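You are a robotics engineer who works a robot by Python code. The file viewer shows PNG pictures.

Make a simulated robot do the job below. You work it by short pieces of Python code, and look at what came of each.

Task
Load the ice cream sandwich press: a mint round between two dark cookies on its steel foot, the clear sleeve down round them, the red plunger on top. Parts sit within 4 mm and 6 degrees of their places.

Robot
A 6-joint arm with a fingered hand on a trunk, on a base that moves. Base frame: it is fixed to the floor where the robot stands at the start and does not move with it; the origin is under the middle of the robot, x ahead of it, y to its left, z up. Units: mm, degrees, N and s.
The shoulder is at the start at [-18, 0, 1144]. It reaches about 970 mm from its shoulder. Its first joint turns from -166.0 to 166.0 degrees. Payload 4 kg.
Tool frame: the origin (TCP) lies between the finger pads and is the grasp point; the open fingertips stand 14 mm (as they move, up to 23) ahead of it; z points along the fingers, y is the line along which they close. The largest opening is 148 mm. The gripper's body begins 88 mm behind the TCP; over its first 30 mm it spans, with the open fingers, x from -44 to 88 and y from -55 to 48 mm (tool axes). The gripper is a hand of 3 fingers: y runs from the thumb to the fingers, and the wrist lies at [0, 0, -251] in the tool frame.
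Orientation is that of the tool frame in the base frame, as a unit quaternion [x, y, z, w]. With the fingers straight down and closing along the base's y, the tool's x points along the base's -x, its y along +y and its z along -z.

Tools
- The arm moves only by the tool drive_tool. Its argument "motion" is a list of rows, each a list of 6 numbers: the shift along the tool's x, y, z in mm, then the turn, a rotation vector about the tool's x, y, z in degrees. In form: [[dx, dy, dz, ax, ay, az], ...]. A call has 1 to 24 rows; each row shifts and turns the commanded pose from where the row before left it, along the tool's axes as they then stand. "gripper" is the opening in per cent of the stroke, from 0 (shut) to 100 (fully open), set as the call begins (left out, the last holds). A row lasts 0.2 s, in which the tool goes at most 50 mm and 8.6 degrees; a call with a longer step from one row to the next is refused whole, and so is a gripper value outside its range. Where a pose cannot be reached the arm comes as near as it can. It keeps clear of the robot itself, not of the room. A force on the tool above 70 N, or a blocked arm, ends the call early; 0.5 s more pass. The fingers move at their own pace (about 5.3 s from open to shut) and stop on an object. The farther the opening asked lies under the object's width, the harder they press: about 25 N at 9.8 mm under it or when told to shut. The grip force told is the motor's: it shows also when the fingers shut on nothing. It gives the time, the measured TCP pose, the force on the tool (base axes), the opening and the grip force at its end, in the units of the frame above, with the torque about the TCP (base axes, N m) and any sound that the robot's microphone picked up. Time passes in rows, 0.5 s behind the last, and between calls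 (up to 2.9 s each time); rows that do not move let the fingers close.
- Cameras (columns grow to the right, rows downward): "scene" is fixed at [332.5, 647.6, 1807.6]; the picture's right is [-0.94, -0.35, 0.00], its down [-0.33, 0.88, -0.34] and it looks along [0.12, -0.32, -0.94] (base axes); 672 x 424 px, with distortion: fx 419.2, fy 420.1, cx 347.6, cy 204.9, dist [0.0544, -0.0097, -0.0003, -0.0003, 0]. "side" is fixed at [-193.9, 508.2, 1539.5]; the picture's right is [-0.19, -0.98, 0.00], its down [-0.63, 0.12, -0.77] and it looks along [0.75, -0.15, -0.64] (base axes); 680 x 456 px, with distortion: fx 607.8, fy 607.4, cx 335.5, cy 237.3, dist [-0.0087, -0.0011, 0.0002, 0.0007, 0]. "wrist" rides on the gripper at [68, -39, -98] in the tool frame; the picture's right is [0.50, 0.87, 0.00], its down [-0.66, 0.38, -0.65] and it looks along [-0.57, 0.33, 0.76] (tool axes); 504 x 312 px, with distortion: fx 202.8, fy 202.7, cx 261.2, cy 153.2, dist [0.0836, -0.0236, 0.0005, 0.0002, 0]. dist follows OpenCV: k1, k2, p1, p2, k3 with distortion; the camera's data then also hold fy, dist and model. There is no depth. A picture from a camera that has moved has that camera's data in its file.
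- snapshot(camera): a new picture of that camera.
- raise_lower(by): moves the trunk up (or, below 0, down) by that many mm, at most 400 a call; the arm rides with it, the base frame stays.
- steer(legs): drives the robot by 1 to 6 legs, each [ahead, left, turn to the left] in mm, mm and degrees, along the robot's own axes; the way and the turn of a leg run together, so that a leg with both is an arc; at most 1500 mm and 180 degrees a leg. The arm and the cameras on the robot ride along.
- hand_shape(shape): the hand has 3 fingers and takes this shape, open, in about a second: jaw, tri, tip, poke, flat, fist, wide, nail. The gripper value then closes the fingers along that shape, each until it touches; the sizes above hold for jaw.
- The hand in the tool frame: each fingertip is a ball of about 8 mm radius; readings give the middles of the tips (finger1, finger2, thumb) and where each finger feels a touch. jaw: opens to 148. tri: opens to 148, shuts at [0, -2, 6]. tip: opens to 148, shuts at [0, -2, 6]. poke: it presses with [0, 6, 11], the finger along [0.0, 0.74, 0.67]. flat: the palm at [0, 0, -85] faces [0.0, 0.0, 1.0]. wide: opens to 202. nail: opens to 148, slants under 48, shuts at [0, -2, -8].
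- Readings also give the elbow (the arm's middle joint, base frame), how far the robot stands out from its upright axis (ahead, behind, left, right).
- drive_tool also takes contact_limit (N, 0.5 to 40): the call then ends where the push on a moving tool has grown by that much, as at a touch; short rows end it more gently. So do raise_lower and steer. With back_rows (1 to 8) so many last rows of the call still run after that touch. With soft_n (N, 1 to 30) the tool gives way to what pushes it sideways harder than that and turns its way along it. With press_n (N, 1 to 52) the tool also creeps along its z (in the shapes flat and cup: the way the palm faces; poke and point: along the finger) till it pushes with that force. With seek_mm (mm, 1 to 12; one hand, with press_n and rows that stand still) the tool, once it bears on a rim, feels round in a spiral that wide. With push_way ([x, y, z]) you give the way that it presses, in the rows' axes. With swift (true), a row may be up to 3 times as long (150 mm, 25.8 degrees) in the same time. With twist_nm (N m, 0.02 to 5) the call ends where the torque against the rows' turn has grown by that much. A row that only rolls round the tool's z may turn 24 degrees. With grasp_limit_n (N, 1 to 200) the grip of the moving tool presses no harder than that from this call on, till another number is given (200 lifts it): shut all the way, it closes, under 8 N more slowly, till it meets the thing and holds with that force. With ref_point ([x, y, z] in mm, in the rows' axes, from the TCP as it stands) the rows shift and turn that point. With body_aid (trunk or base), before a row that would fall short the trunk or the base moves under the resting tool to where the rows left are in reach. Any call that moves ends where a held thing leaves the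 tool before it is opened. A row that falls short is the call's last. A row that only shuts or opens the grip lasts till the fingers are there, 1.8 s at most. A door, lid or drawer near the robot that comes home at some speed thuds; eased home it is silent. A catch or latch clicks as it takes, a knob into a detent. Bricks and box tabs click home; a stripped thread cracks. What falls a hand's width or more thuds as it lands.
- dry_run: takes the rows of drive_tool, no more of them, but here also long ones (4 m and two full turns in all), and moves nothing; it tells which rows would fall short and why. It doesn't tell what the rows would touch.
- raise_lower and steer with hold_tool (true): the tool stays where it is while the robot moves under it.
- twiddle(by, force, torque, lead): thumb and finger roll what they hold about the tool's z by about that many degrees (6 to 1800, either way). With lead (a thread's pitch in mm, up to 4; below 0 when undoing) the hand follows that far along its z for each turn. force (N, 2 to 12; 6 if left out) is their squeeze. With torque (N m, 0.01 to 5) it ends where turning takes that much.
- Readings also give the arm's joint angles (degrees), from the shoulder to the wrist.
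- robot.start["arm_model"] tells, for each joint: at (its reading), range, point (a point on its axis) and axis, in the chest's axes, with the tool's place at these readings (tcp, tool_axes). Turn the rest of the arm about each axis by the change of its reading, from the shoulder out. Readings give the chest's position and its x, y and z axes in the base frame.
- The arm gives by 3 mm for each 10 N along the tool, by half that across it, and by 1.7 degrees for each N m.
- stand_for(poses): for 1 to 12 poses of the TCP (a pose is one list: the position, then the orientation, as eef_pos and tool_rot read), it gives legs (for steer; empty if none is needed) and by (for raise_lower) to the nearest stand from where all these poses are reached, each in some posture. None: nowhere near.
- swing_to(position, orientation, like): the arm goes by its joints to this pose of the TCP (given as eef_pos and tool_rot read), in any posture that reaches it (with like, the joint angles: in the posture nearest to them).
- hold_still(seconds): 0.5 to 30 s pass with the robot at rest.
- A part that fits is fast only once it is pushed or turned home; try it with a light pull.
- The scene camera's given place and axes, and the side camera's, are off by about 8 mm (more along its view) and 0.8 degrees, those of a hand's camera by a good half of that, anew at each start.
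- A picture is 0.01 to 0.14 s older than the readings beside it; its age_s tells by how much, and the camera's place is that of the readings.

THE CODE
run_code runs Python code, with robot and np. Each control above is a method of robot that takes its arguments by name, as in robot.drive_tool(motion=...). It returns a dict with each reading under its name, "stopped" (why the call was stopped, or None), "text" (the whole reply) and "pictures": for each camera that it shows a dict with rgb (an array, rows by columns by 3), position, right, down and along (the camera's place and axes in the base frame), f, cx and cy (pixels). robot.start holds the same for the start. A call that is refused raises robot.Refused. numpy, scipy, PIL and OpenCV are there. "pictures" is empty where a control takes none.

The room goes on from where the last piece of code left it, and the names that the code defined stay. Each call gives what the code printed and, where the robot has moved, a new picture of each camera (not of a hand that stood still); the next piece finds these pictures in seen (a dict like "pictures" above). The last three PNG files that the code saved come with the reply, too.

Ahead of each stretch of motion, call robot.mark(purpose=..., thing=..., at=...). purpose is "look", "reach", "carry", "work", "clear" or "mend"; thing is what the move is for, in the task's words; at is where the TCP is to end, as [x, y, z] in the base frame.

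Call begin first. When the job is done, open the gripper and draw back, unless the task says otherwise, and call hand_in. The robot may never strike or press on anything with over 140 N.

Request:
begin()

```text
The code runs in /workdir/runs/start0.
t: 0.0
eef_pos: [410.3, 20.1, 1110.1]
tool_rot: [0.001, 1.0, -0.001, 0.0]
wrist_force: [-0.2, -0.3, -0.3]
torque: [-0.02, 0.01, 0.03]
grip_width: 148.1
finger_force: 0.1
shape: jaw
fingertips: [[72.0, 40.3, 5.8], [-70.9, 40.6, 5.6], [0.4, -81.7, 6.3]]
joint angles: [-2.9, 5.2, 0.0, 108.9, -0.4, 59.5, -86.9]
elbow: [92.4, 3.9, 1500.3]
trunk travel left (down, up): [-292.0, 25.0]
robot x, y, heading: [1.2, 1.5, -0.1]
stands out: [493.0, 263.0, 398.0, 260.0]
chest position: [-48.3, 1.0, 1148.7]
chest axes: [[0.9938, 0.0, -0.1111], [0.0, 1.0, 0.0], [0.1111, 0.0, 0.9938]]
at 0 s; pictures: scene, wrist, side
```

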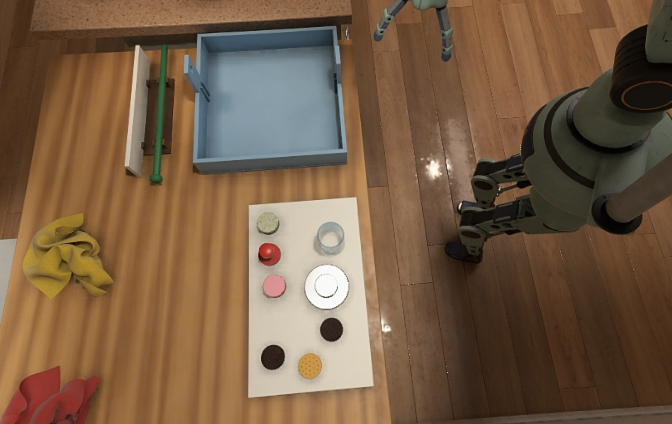

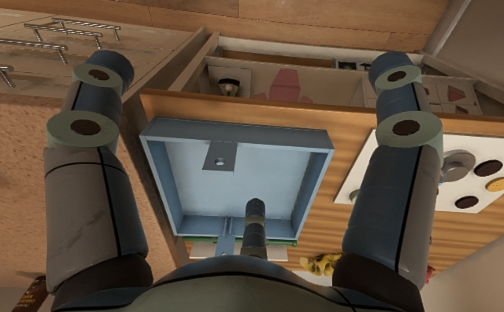

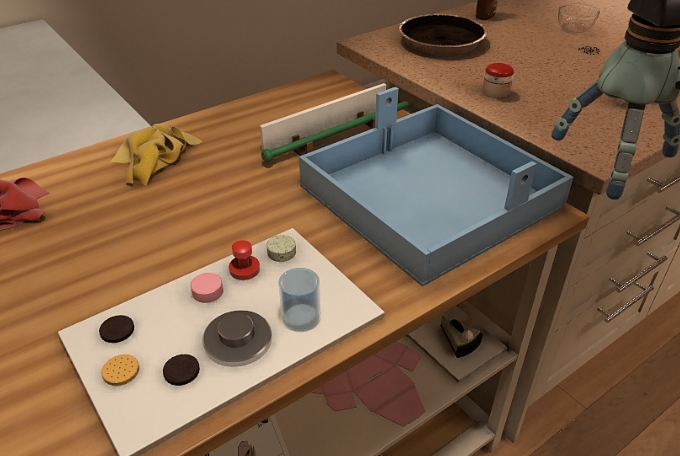

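```python
import numpy as np, cv2
from PIL import Image
S=robot.start
print(S.keys())
for k,v in S.items():
    if k not in('pictures','text'): print(k,v)
for n,p in S['pictures'].items():
    print(n,{k:(v if k!='rgb' else v.shape) for k,v in p.items()})
def crop(p,x0,y0,x1,y1,s,name):
    im=Image.fromarray(p['rgb'][y0:y1,x0:x1]).resize(((x1-x0)*s,(y1-y0)*s),Image.BICUBIC); im.save(name)
crop(S['pictures']['scene'],235,185,385,405,5,'a.png')
crop(S['pictures']['side'],80,220,350,410,5,'b.png')
```

```text
dict_keys(['stopped', 'text', 't', 'eef_pos', 'tool_rot', 'wrist_force', 'torque', 'grip_width', 'finger_force', 'shape', 'fingertips', 'joint angles', 'elbow', 'trunk travel left (down, up)', 'robot x, y, heading', 'stands out', 'chest position', 'chest axes', 'pictures', 'arm_model'])
stopped None
t 0.0
eef_pos [410.3, 20.1, 1110.1]
tool_rot [0.001, 1.0, -0.001, 0.0]
wrist_force [-0.2, -0.3, -0.3]
torque [-0.02, 0.01, 0.03]
grip_width 148.1
finger_force 0.1
shape jaw
fingertips [[72.0, 40.3, 5.8], [-70.9, 40.6, 5.6], [0.4, -81.7, 6.3]]
joint angles [-2.9, 5.2, 0.0, 108.9, -0.4, 59.5, -86.9]
elbow [92.4, 3.9, 1500.3]
trunk travel left (down, up) [-292.0, 25.0]
robot x, y, heading [1.2, 1.5, -0.1]
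stands out [493.0, 263.0, 398.0, 260.0]
chest position [-48.3, 1.0, 1148.7]
chest axes [[0.9938, 0.0, -0.1111], [0.0, 1.0, 0.0], [0.1111, 0.0, 0.9938]]
arm_model {'at': [-2.92, 5.17, 0.0, 108.92, -0.38, 59.53, -86.91], 'range': [[-164.0, 164.0], [-84.0, 118.0], [0.0, 0.0], [2.0, 147.0], [-164.0, 164.0], [-115.0, 115.0], [-172.0, 172.0]], 'point': [[30.0, 0.0, -167.5], [30.0, 0.0, 0.0], [40.1, 0.5, 111.9], [101.5, 3.7, 369.4], [217.9, 9.6, 359.0], [432.1, 20.5, 263.0], [439.9, 20.5, 193.5]], 'axis': [[0.0, 0.0, -1.0], [-0.051, 0.9987, 0.0], [0.0, 0.0, 0.0], [-0.051, 0.9987, 0.0], [0.9117, 0.0465, -0.4083], [-0.0537, 0.9985, -0.0061], [0.1112, -0.0001, -0.9938]], 'slides': [False, False, False, False, False, False, False], 'tcp': [460.0, 20.5, 13.9], 'tool_axes': [[-0.9938, -0.0001, -0.1112], [0.0, 1.0, -0.0001], [0.1112, -0.0001, -0.9938]]}
scene {'position': array([ 332.5,  647.6, 1807.6]), 'right': array([-0.9373, -0.3486,  0.    ]), 'down': array([-0.3278,  0.8815, -0.3398]), 'along': array([ 0.1185, -0.3185, -0.9405]), 'f': 419.2, 'cx': 347.6, 'cy': 204.9, 'fy': 420.1, 'dist': array([ 0.0544, -0.0097, -0.0003, -0.0003,  0.    ]), 'model': 'radial', 'age_s': 0.022, 'rgb': (424, 672, 3)}
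wrist {'position': array([ 341.3,  -21.4, 1207.6]), 'right': array([-4.983e-01,  8.670e-01, -8.000e-04]), 'down': array([0.6561, 0.3777, 0.6534]), 'along': array([ 0.5668,  0.3251, -0.757 ]), 'f': 202.8, 'cx': 261.2, 'cy': 153.2, 'fy': 202.7, 'dist': array([ 0.0836, -0.0236,  0.0005,  0.0002,  0.    ]), 'model': 'radial', 'age_s': 0.023, 'rgb': (312, 504, 3)}
side {'position': array([-193.9,  508.2, 1539.5]), 'right': array([-0.1939, -0.981 ,  0.    ]), 'down': array([-0.6308,  0.1247, -0.7659]), 'along': array([ 0.7514, -0.1485, -0.643 ]), 'f': 607.8, 'cx': 335.5, 'cy': 237.3, 'fy': 607.4, 'dist': array([-0.0087, -0.0011,  0.0002,  0.0007,  0.    ]), 'model': 'radial', 'age_s': 0.04, 'rgb': (456, 680, 3)}
at 0 s; pictures: a.png, b.png
```

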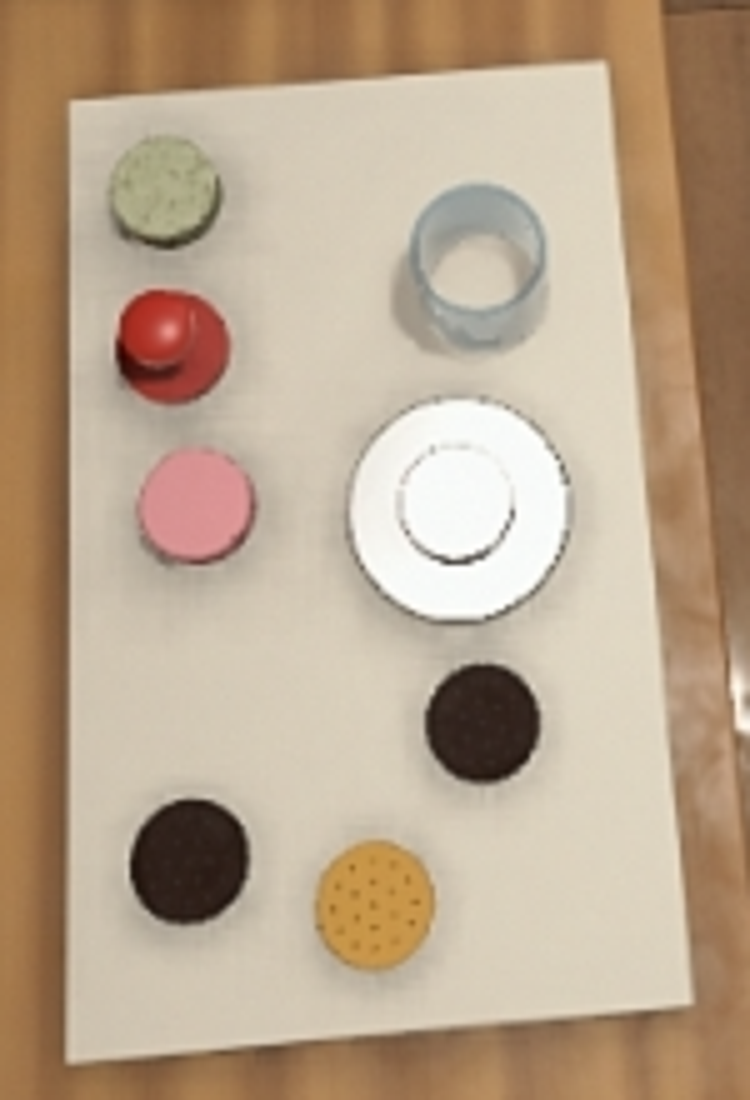

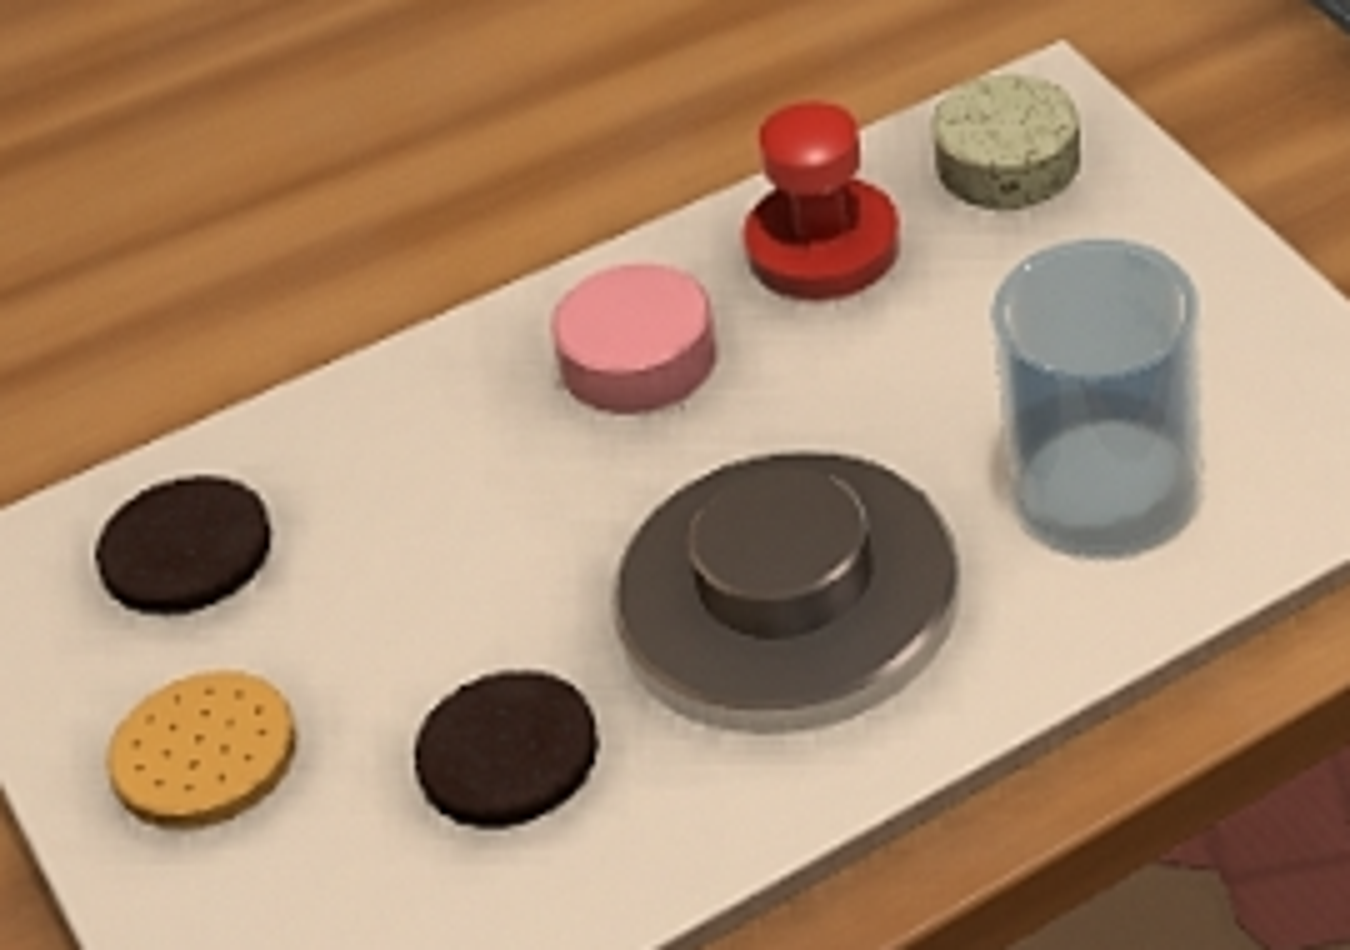

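```python
from scipy.spatial.transform import Rotation as R
from scipy.optimize import least_squares
def snap(n,k=1):
    ps=[robot.snapshot(camera=n)['pictures'][n] for _ in range(k)]
    p=dict(ps[-1]); p['rgb']=np.mean([q['rgb'].astype(float) for q in ps],0).round().astype(np.uint8); return p
def KD(p): return np.array([[p['f'],0,p['cx']],[0,p['fy'],p['cy']],[0,0,1.]]),np.array(p['dist'],float)
def Rc(p):
    M=np.array([p['right'],p['down'],p['along']],float); u,s,v=np.linalg.svd(M); return u@v
def ray(p,uv):
    K,D=KD(p); xy=cv2.undistortPoints(np.array([[uv]],float),K,D)[0,0]
    d=Rc(p).T@np.array([xy[0],xy[1],1]); return np.array(p['position'],float),d/np.linalg.norm(d)
def proj(p,X):
    X=np.atleast_2d(np.array(X,float)); K,D=KD(p)
    Y=(X-p['position'])@Rc(p).T
    return cv2.projectPoints(Y,np.zeros(3),np.zeros(3),K,D)[0][:,0]
def tri(obs):
    A=np.zeros((3,3));b=np.zeros(3);rs=[ray(p,uv) for p,uv in obs]
    for o,d in rs:
        M=np.eye(3)-np.outer(d,d);A+=M;b+=M@o
    X=np.linalg.solve(A,b); return X,[np.linalg.norm(np.cross(X-o,d)) for o,d in rs]
def onz(p,uv,z):
    o,d=ray(p,uv); return o+d*(z-o[2])/d[2]
sc0=snap('scene',8); sd0=snap('side',8); wr0=snap('wrist',4)
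print(np.abs(sc0['rgb'].astype(float)-S['pictures']['scene']['rgb']).mean())
def A(x,y): return (235+(x+.5)/5-.5,185+(y+.5)/5-.5)
def B(x,y): return (80+(x+.5)/5-.5,220+(y+.5)/5-.5)
pts={'mint':(A(164,187),B(1006,122)),'pink':(A(196,504),B(632,317)),'foot':(A(456,502),B(779,533)),'ck1':(A(483,722),B(506,741)),'ck2':(A(189,860),B(183,538)),'yel':(A(375,904),B(201,744)),
'sleeve':(A(479,249),B(1095,310)),'plg':(A(157,326),B(809,133)),'c1':(A(70,101),B(1063,39)),'c2':(A(607,62),(383,313.5)),'c3':(A(66,1063),(59.5,332))}
for k,(a,b) in pts.items():
    X,e=tri([(sc0,a),(sd0,b)]); print(k,X.round(1),np.round(e,1))
crop(sc0,360,0,470,75,9,'a.png'); crop(sd0,540,60,680,210,7,'b.png'); crop(wr0,0,0,504,312,3,'c.png')
Rt=R.from_quat(S['tool_rot']).as_matrix()
for t in S['fingertips']:
    X=S['eef_pos']+Rt@t; print(X,proj(sc0,X),proj(sd0,X),proj(wr0,X))
```

```text
0.6078845649895178
mint [615.8 438.5 850.1] [7.6 7.6]
pink [540.1 570.1 851.8] [7.3 7.3]
foot [429.6 529.6 860.8] [7.1 7.1]
ck1 [385.  612.3 839.2] [7.5 7.5]
ck2 [483.4 709.1 837.8] [7.8 7.8]
yel [401.3 697.8 838.4] [7.9 7.9]
sleeve [455.9 429.1 909.1] [7.2 7.2]
plg [581.6 506.6 885. ] [7.2 7.2]
c1 [683.5 409.5 829.3] [7.9 7.9]
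c2 [442.4 297.7 827.7] [8.4 8.4]
c3 [501.5 799.1 825.5] [6.7 6.7]
[ 338.38073224   60.53223854 1104.21926776] [[446.74329805  64.9493858 ]] [[608.86540129 190.02426812]] [[409.96650223  74.35342261]]
[ 481.28104684   60.54683791 1104.41895316] [[379.40019107  44.8105143 ]] [[554.85342232 131.76065015]] [[262.72986543 214.64375694]]
[ 409.73658853  -61.61147318 1103.96341147] [[430.36588628   9.63597074]] [[663.24076808 149.75319868]] [[121.84047022  76.39759884]]
at 0 s; pictures: a.png, b.png, c.png
```

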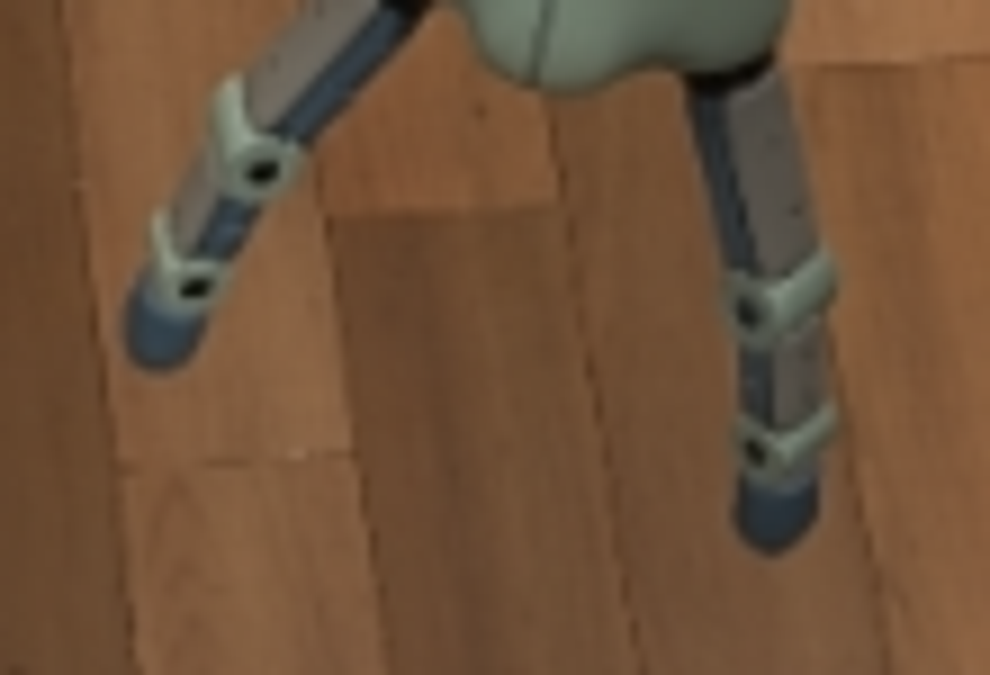

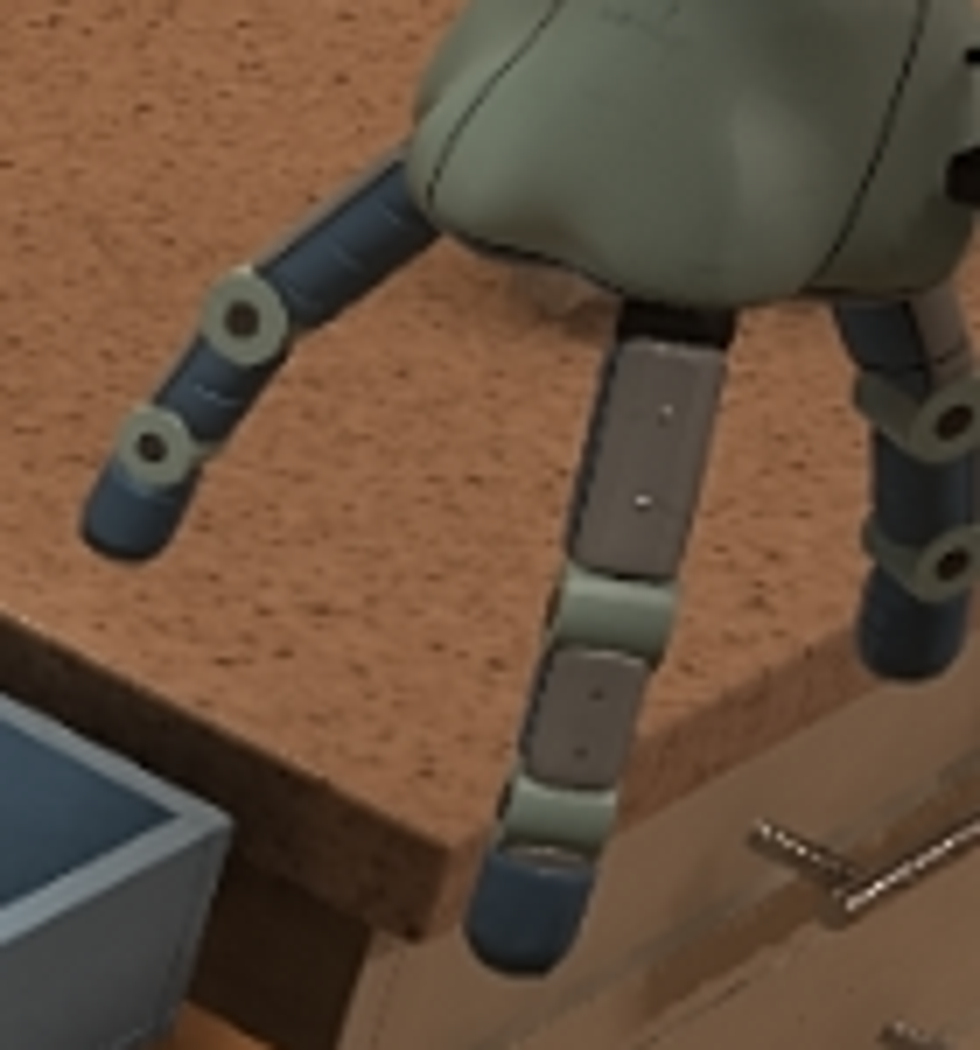

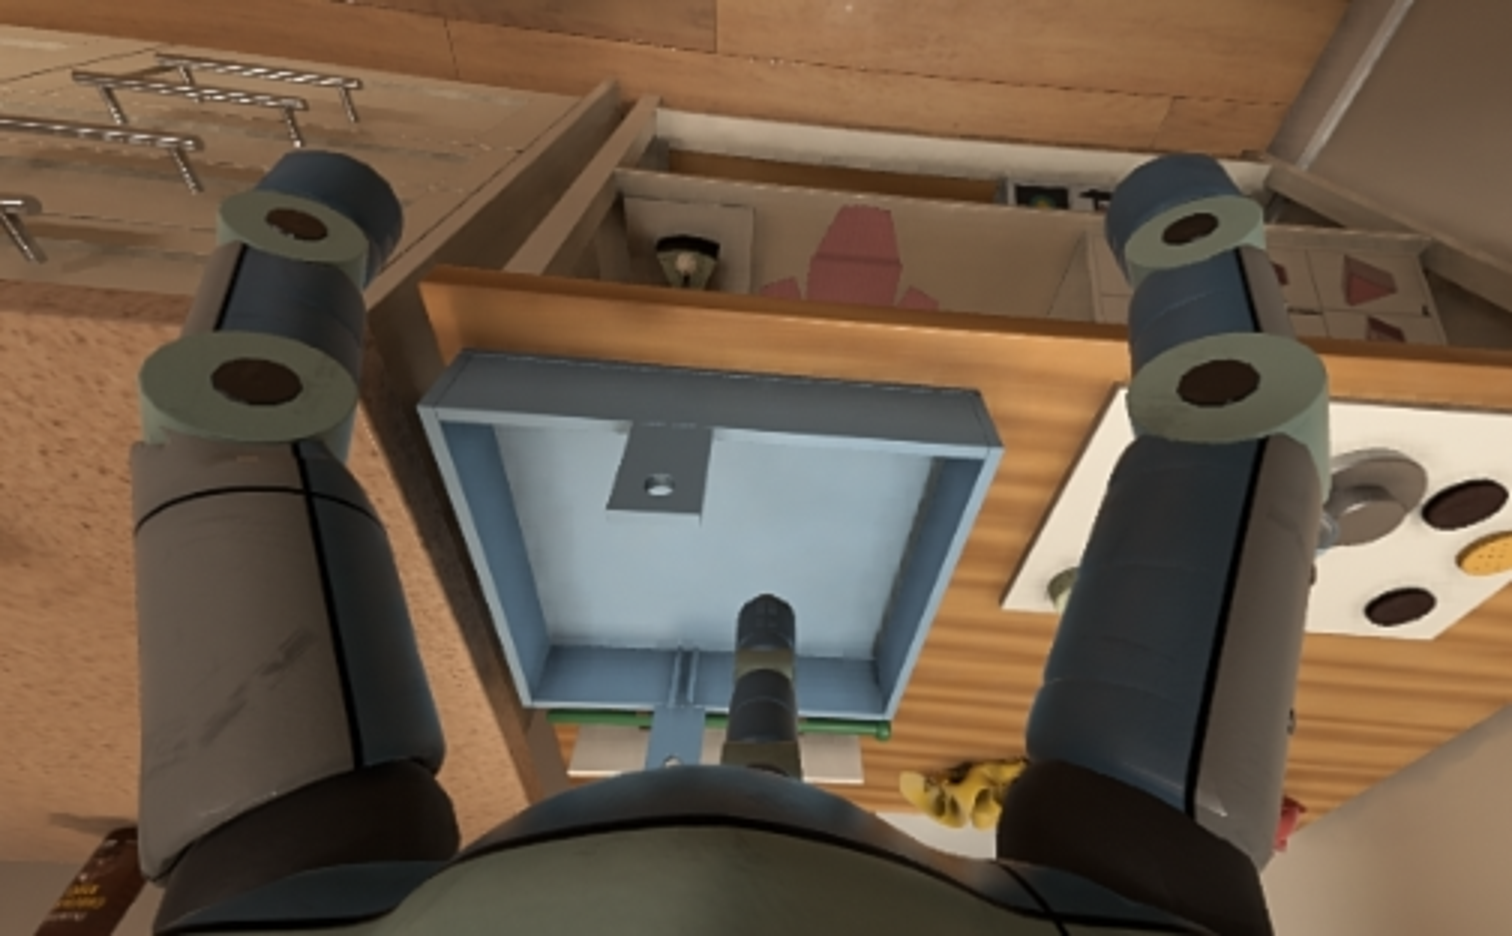

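```python
crop(sc0,336,0,672,424,3,'a.png'); crop(sd0,0,0,680,456,2,'b.png'); crop(sc0,0,0,400,424,3,'c.png')
def qdown(yaw):
    return (R.from_euler('z',yaw,degrees=True)*R.from_quat([0,1,0,0])).as_quat()
for yaw in (0,30,60):
    poses=[list(p)+list(qdown(yaw)) for p in ([616,438,850],[430,530,860],[430,530,1020],[385,612,840],[483,709,840],[456,429,900],[582,507,880])]
    r=robot.stand_for(poses=poses); print(yaw,r['text'])
for uv in [(352,45),(368,185),(391,423)]:
    print(onz(sc0,uv,822))
```

```text
0 legs: [[150.0, 225.0, 0.0]]
by: 0.0
30 legs: [[150.0, 225.0, 0.0]]
by: 0.0
60 legs: [[150.0, 225.0, 0.0]]
by: 0.0
[ 614.61931275 -147.31325927  822.        ]
[426.75132006 245.42890803 822.        ]
[204.06939674 733.72034725 822.        ]
at 0 s; pictures: scene, wrist, side, a.png, b.png, c.png
```

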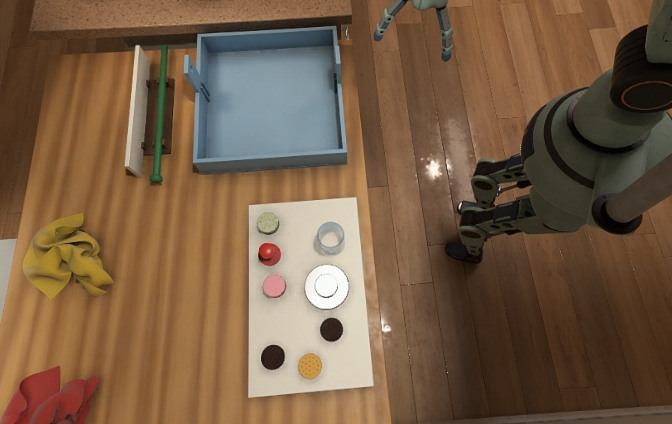

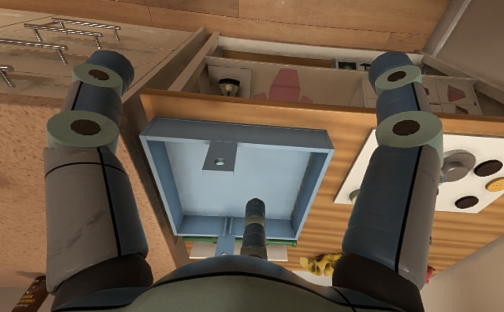

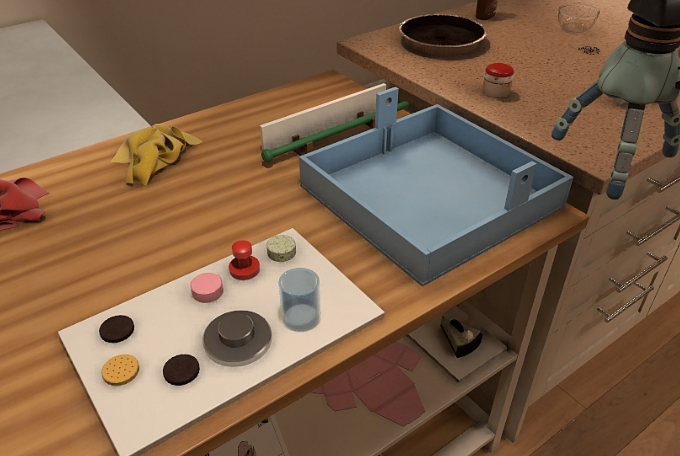

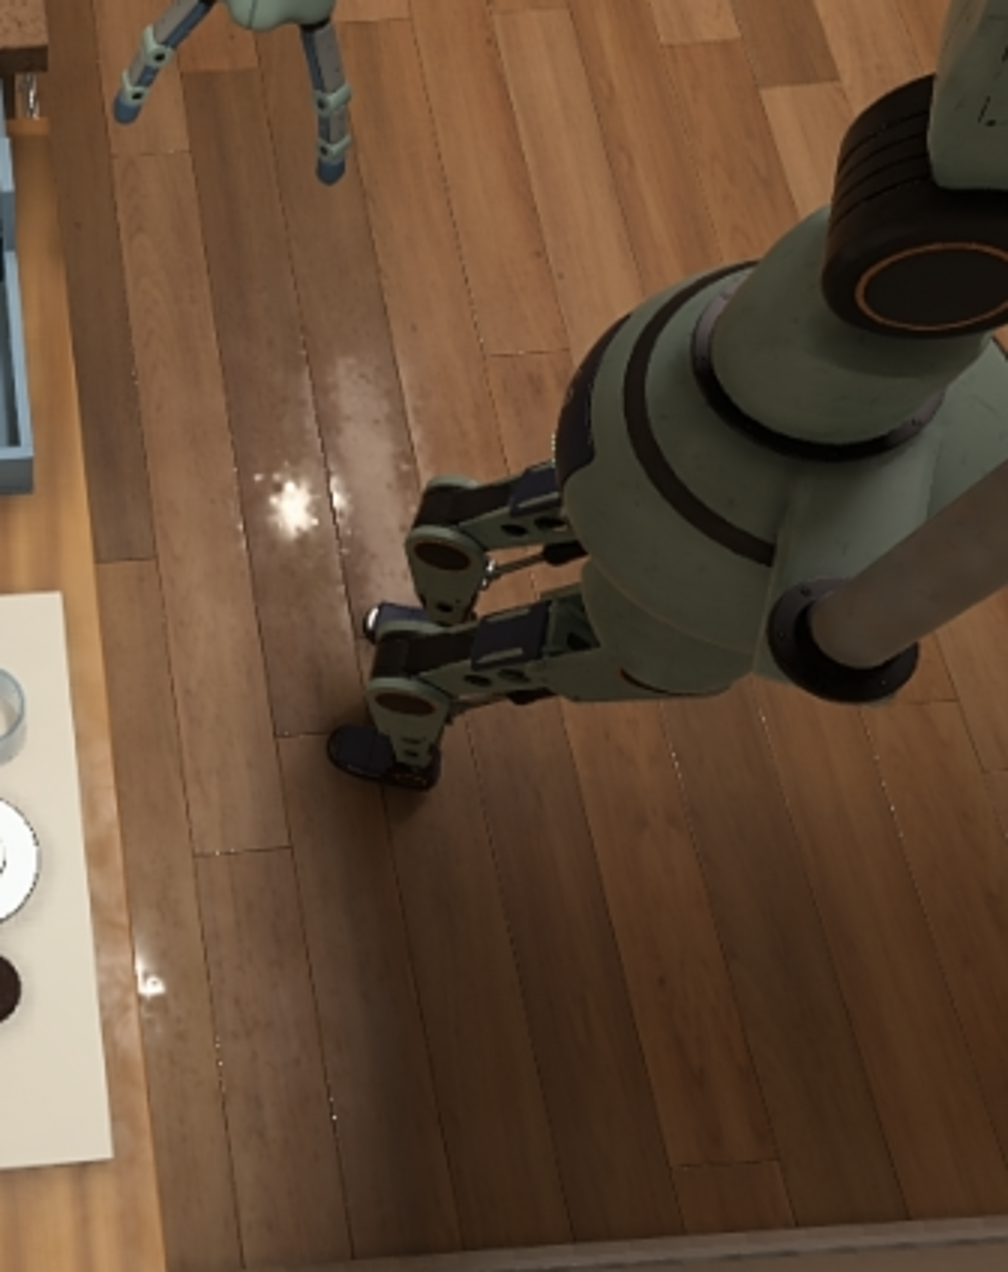

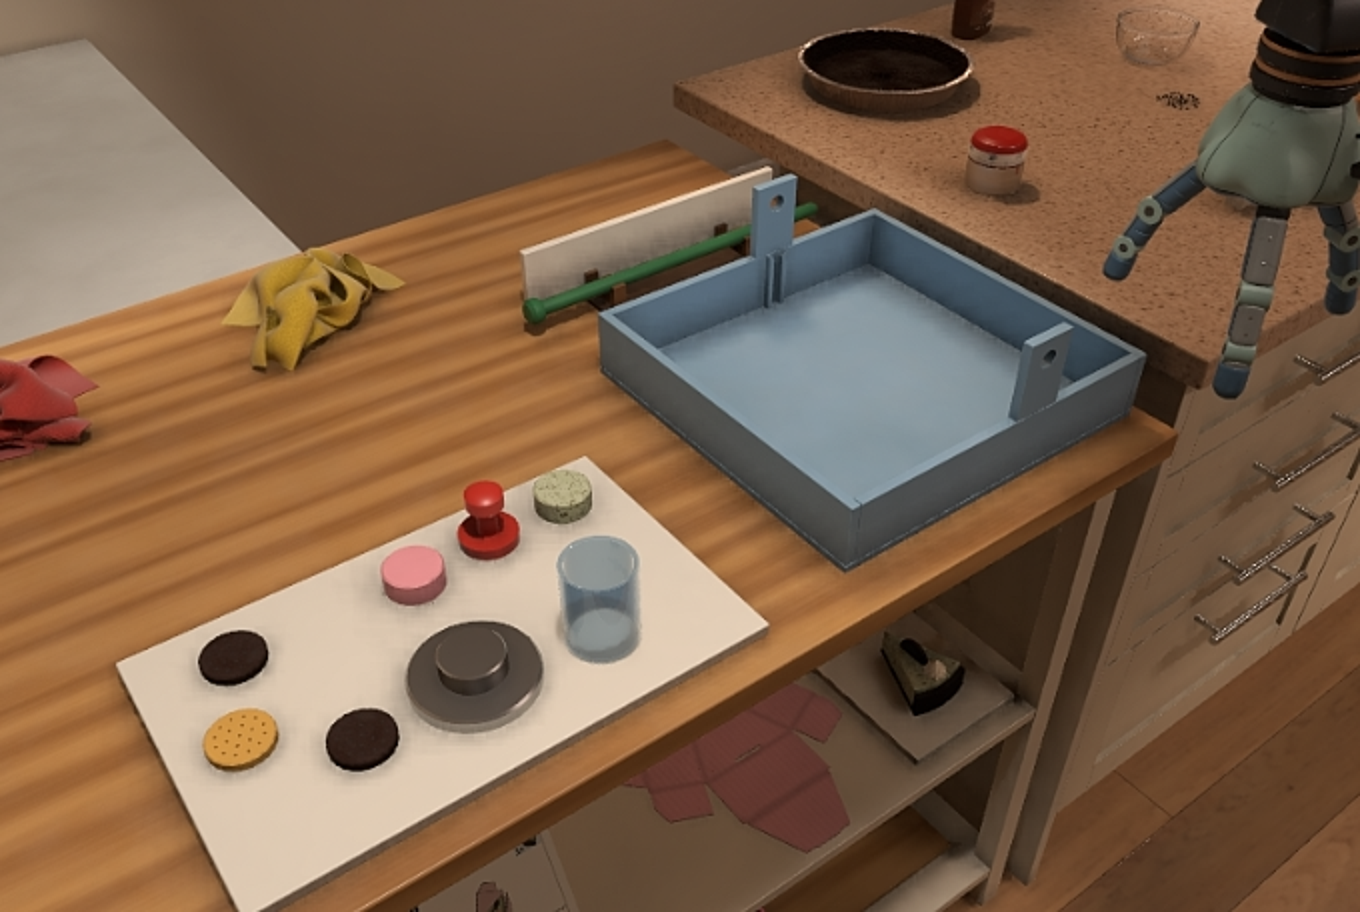

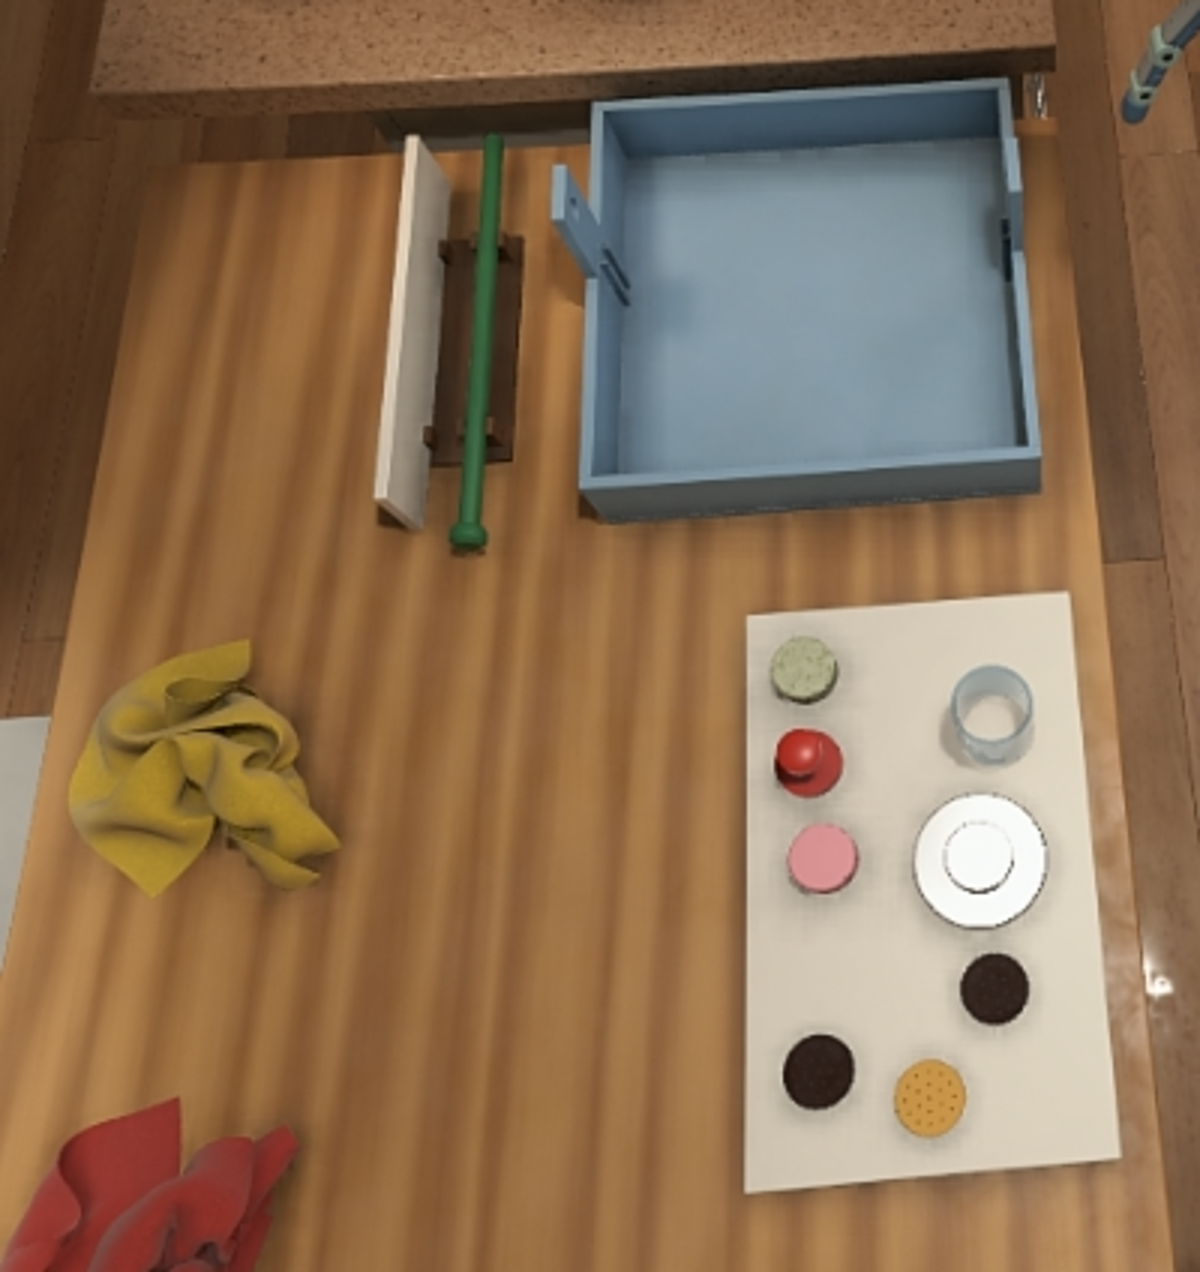

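```python
def show(r):
    print({k:r[k] for k in r if k not in('pictures','text','arm_model','chest axes','stands out','trunk travel left (down, up)')})
robot.mark(purpose="reach",thing="dark cookie",at=[320,565,1110])
r=robot.steer(legs=[[145,230,45]]); print(r['text']); last=r
```

```text
t: 2.8
eef_pos: [316.9, 570.2, 1109.7]
tool_rot: [-0.383, 0.924, 0.0, 0.0]
wrist_force: [0.9, -0.4, -0.6]
torque: [0.01, 0.0, 0.01]
grip_width: 148.1
finger_force: 0.1
shape: jaw
fingertips: [[72.0, 40.3, 5.8], [-70.9, 40.6, 5.6], [0.4, -81.7, 6.3]]
joint angles: [-2.9, 5.2, 0.0, 108.9, -0.4, 59.5, -86.9]
elbow: [104.9, 336.0, 1502.5]
trunk travel left (down, up): [-292.0, 25.0]
robot x, y, heading: [48.7, 263.8, 44.9]
stands out: [493.0, 264.0, 397.0, 260.0]
chest position: [9.6, 230.7, 1147.2]
chest axes: [[0.7012, 0.7043, -0.111], [-0.7087, 0.7056, 0.0004], [0.0786, 0.0784, 0.9938]]
at 3 s; pictures: scene, wrist, side
```

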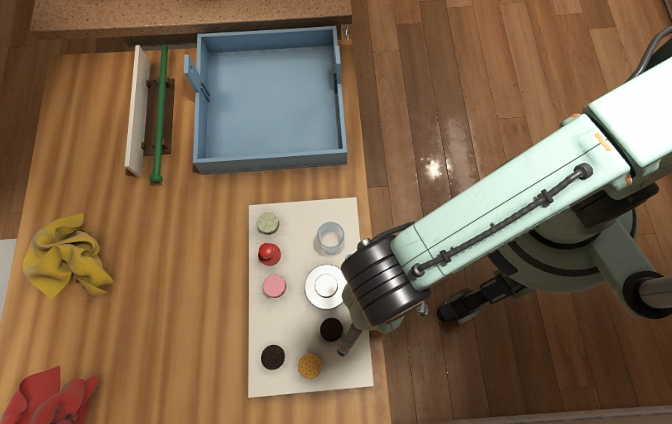

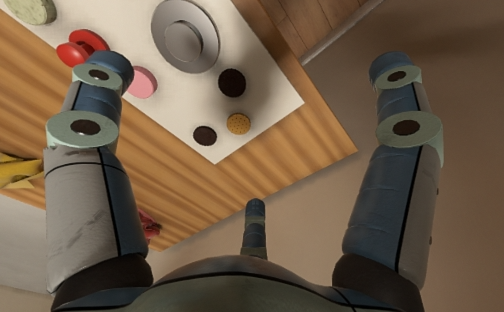

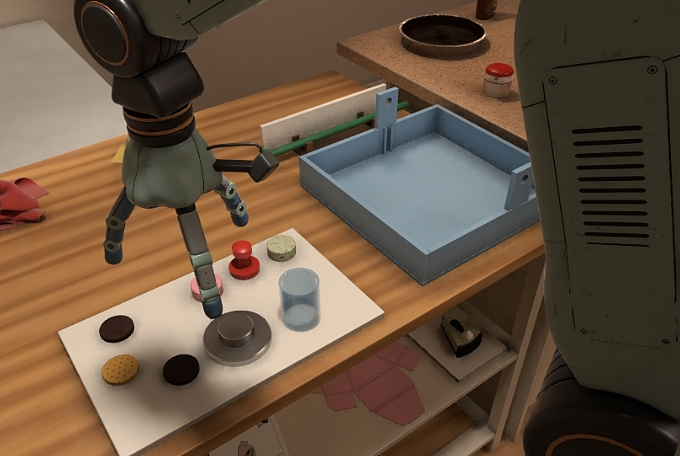

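```python
r1=last
sc1=snap('scene',6); sd1=snap('side',6); wr1=snap('wrist',6)
rr=robot.snapshot(camera='side'); print(rr['text'])
print({k:v for k,v in wr1.items() if k!='rgb'})
crop(sd1,90,190,270,330,7,'a.png'); crop(wr1,0,0,380,200,4,'b.png'); crop(sc1,290,290,440,400,8,'c.png')
Rt=R.from_quat(r1['tool_rot']).as_matrix()
for t in r1['fingertips']:
    X=r1['eef_pos']+Rt@t; print(X,proj(sc1,X),proj(sd1,X),proj(wr1,X))
```

```text
taken
{'position': array([ 297.1,  494. , 1208.8]), 'right': array([-9.663e-01,  2.576e-01,  3.000e-04]), 'down': array([0.1953, 0.7318, 0.6529]), 'along': array([ 0.168 ,  0.6309, -0.7575]), 'f': 202.8, 'cx': 261.2, 'cy': 153.2, 'fy': 202.7, 'dist': array([ 0.0836, -0.0236,  0.0005,  0.0002,  0.    ]), 'model': 'radial', 'age_s': 0.05}
[ 237.50296042  547.7455994  1103.9       ] [[424.08350428 317.68224065]] [[211.23726634 304.69718018]] [[407.39987367  69.78939285]]
[ 338.28649318  649.05295118 1104.1       ] [[343.81463627 357.24363694]] [[113.28515172 251.43378587]] [[261.33235411 212.17190496]]
[ 374.41637289  512.17486019 1103.4       ] [[352.28640541 267.75802371]] [[237.44926313 216.70606701]] [[119.39957171  71.48585518]]
at 3 s; pictures: a.png, b.png, c.png
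```

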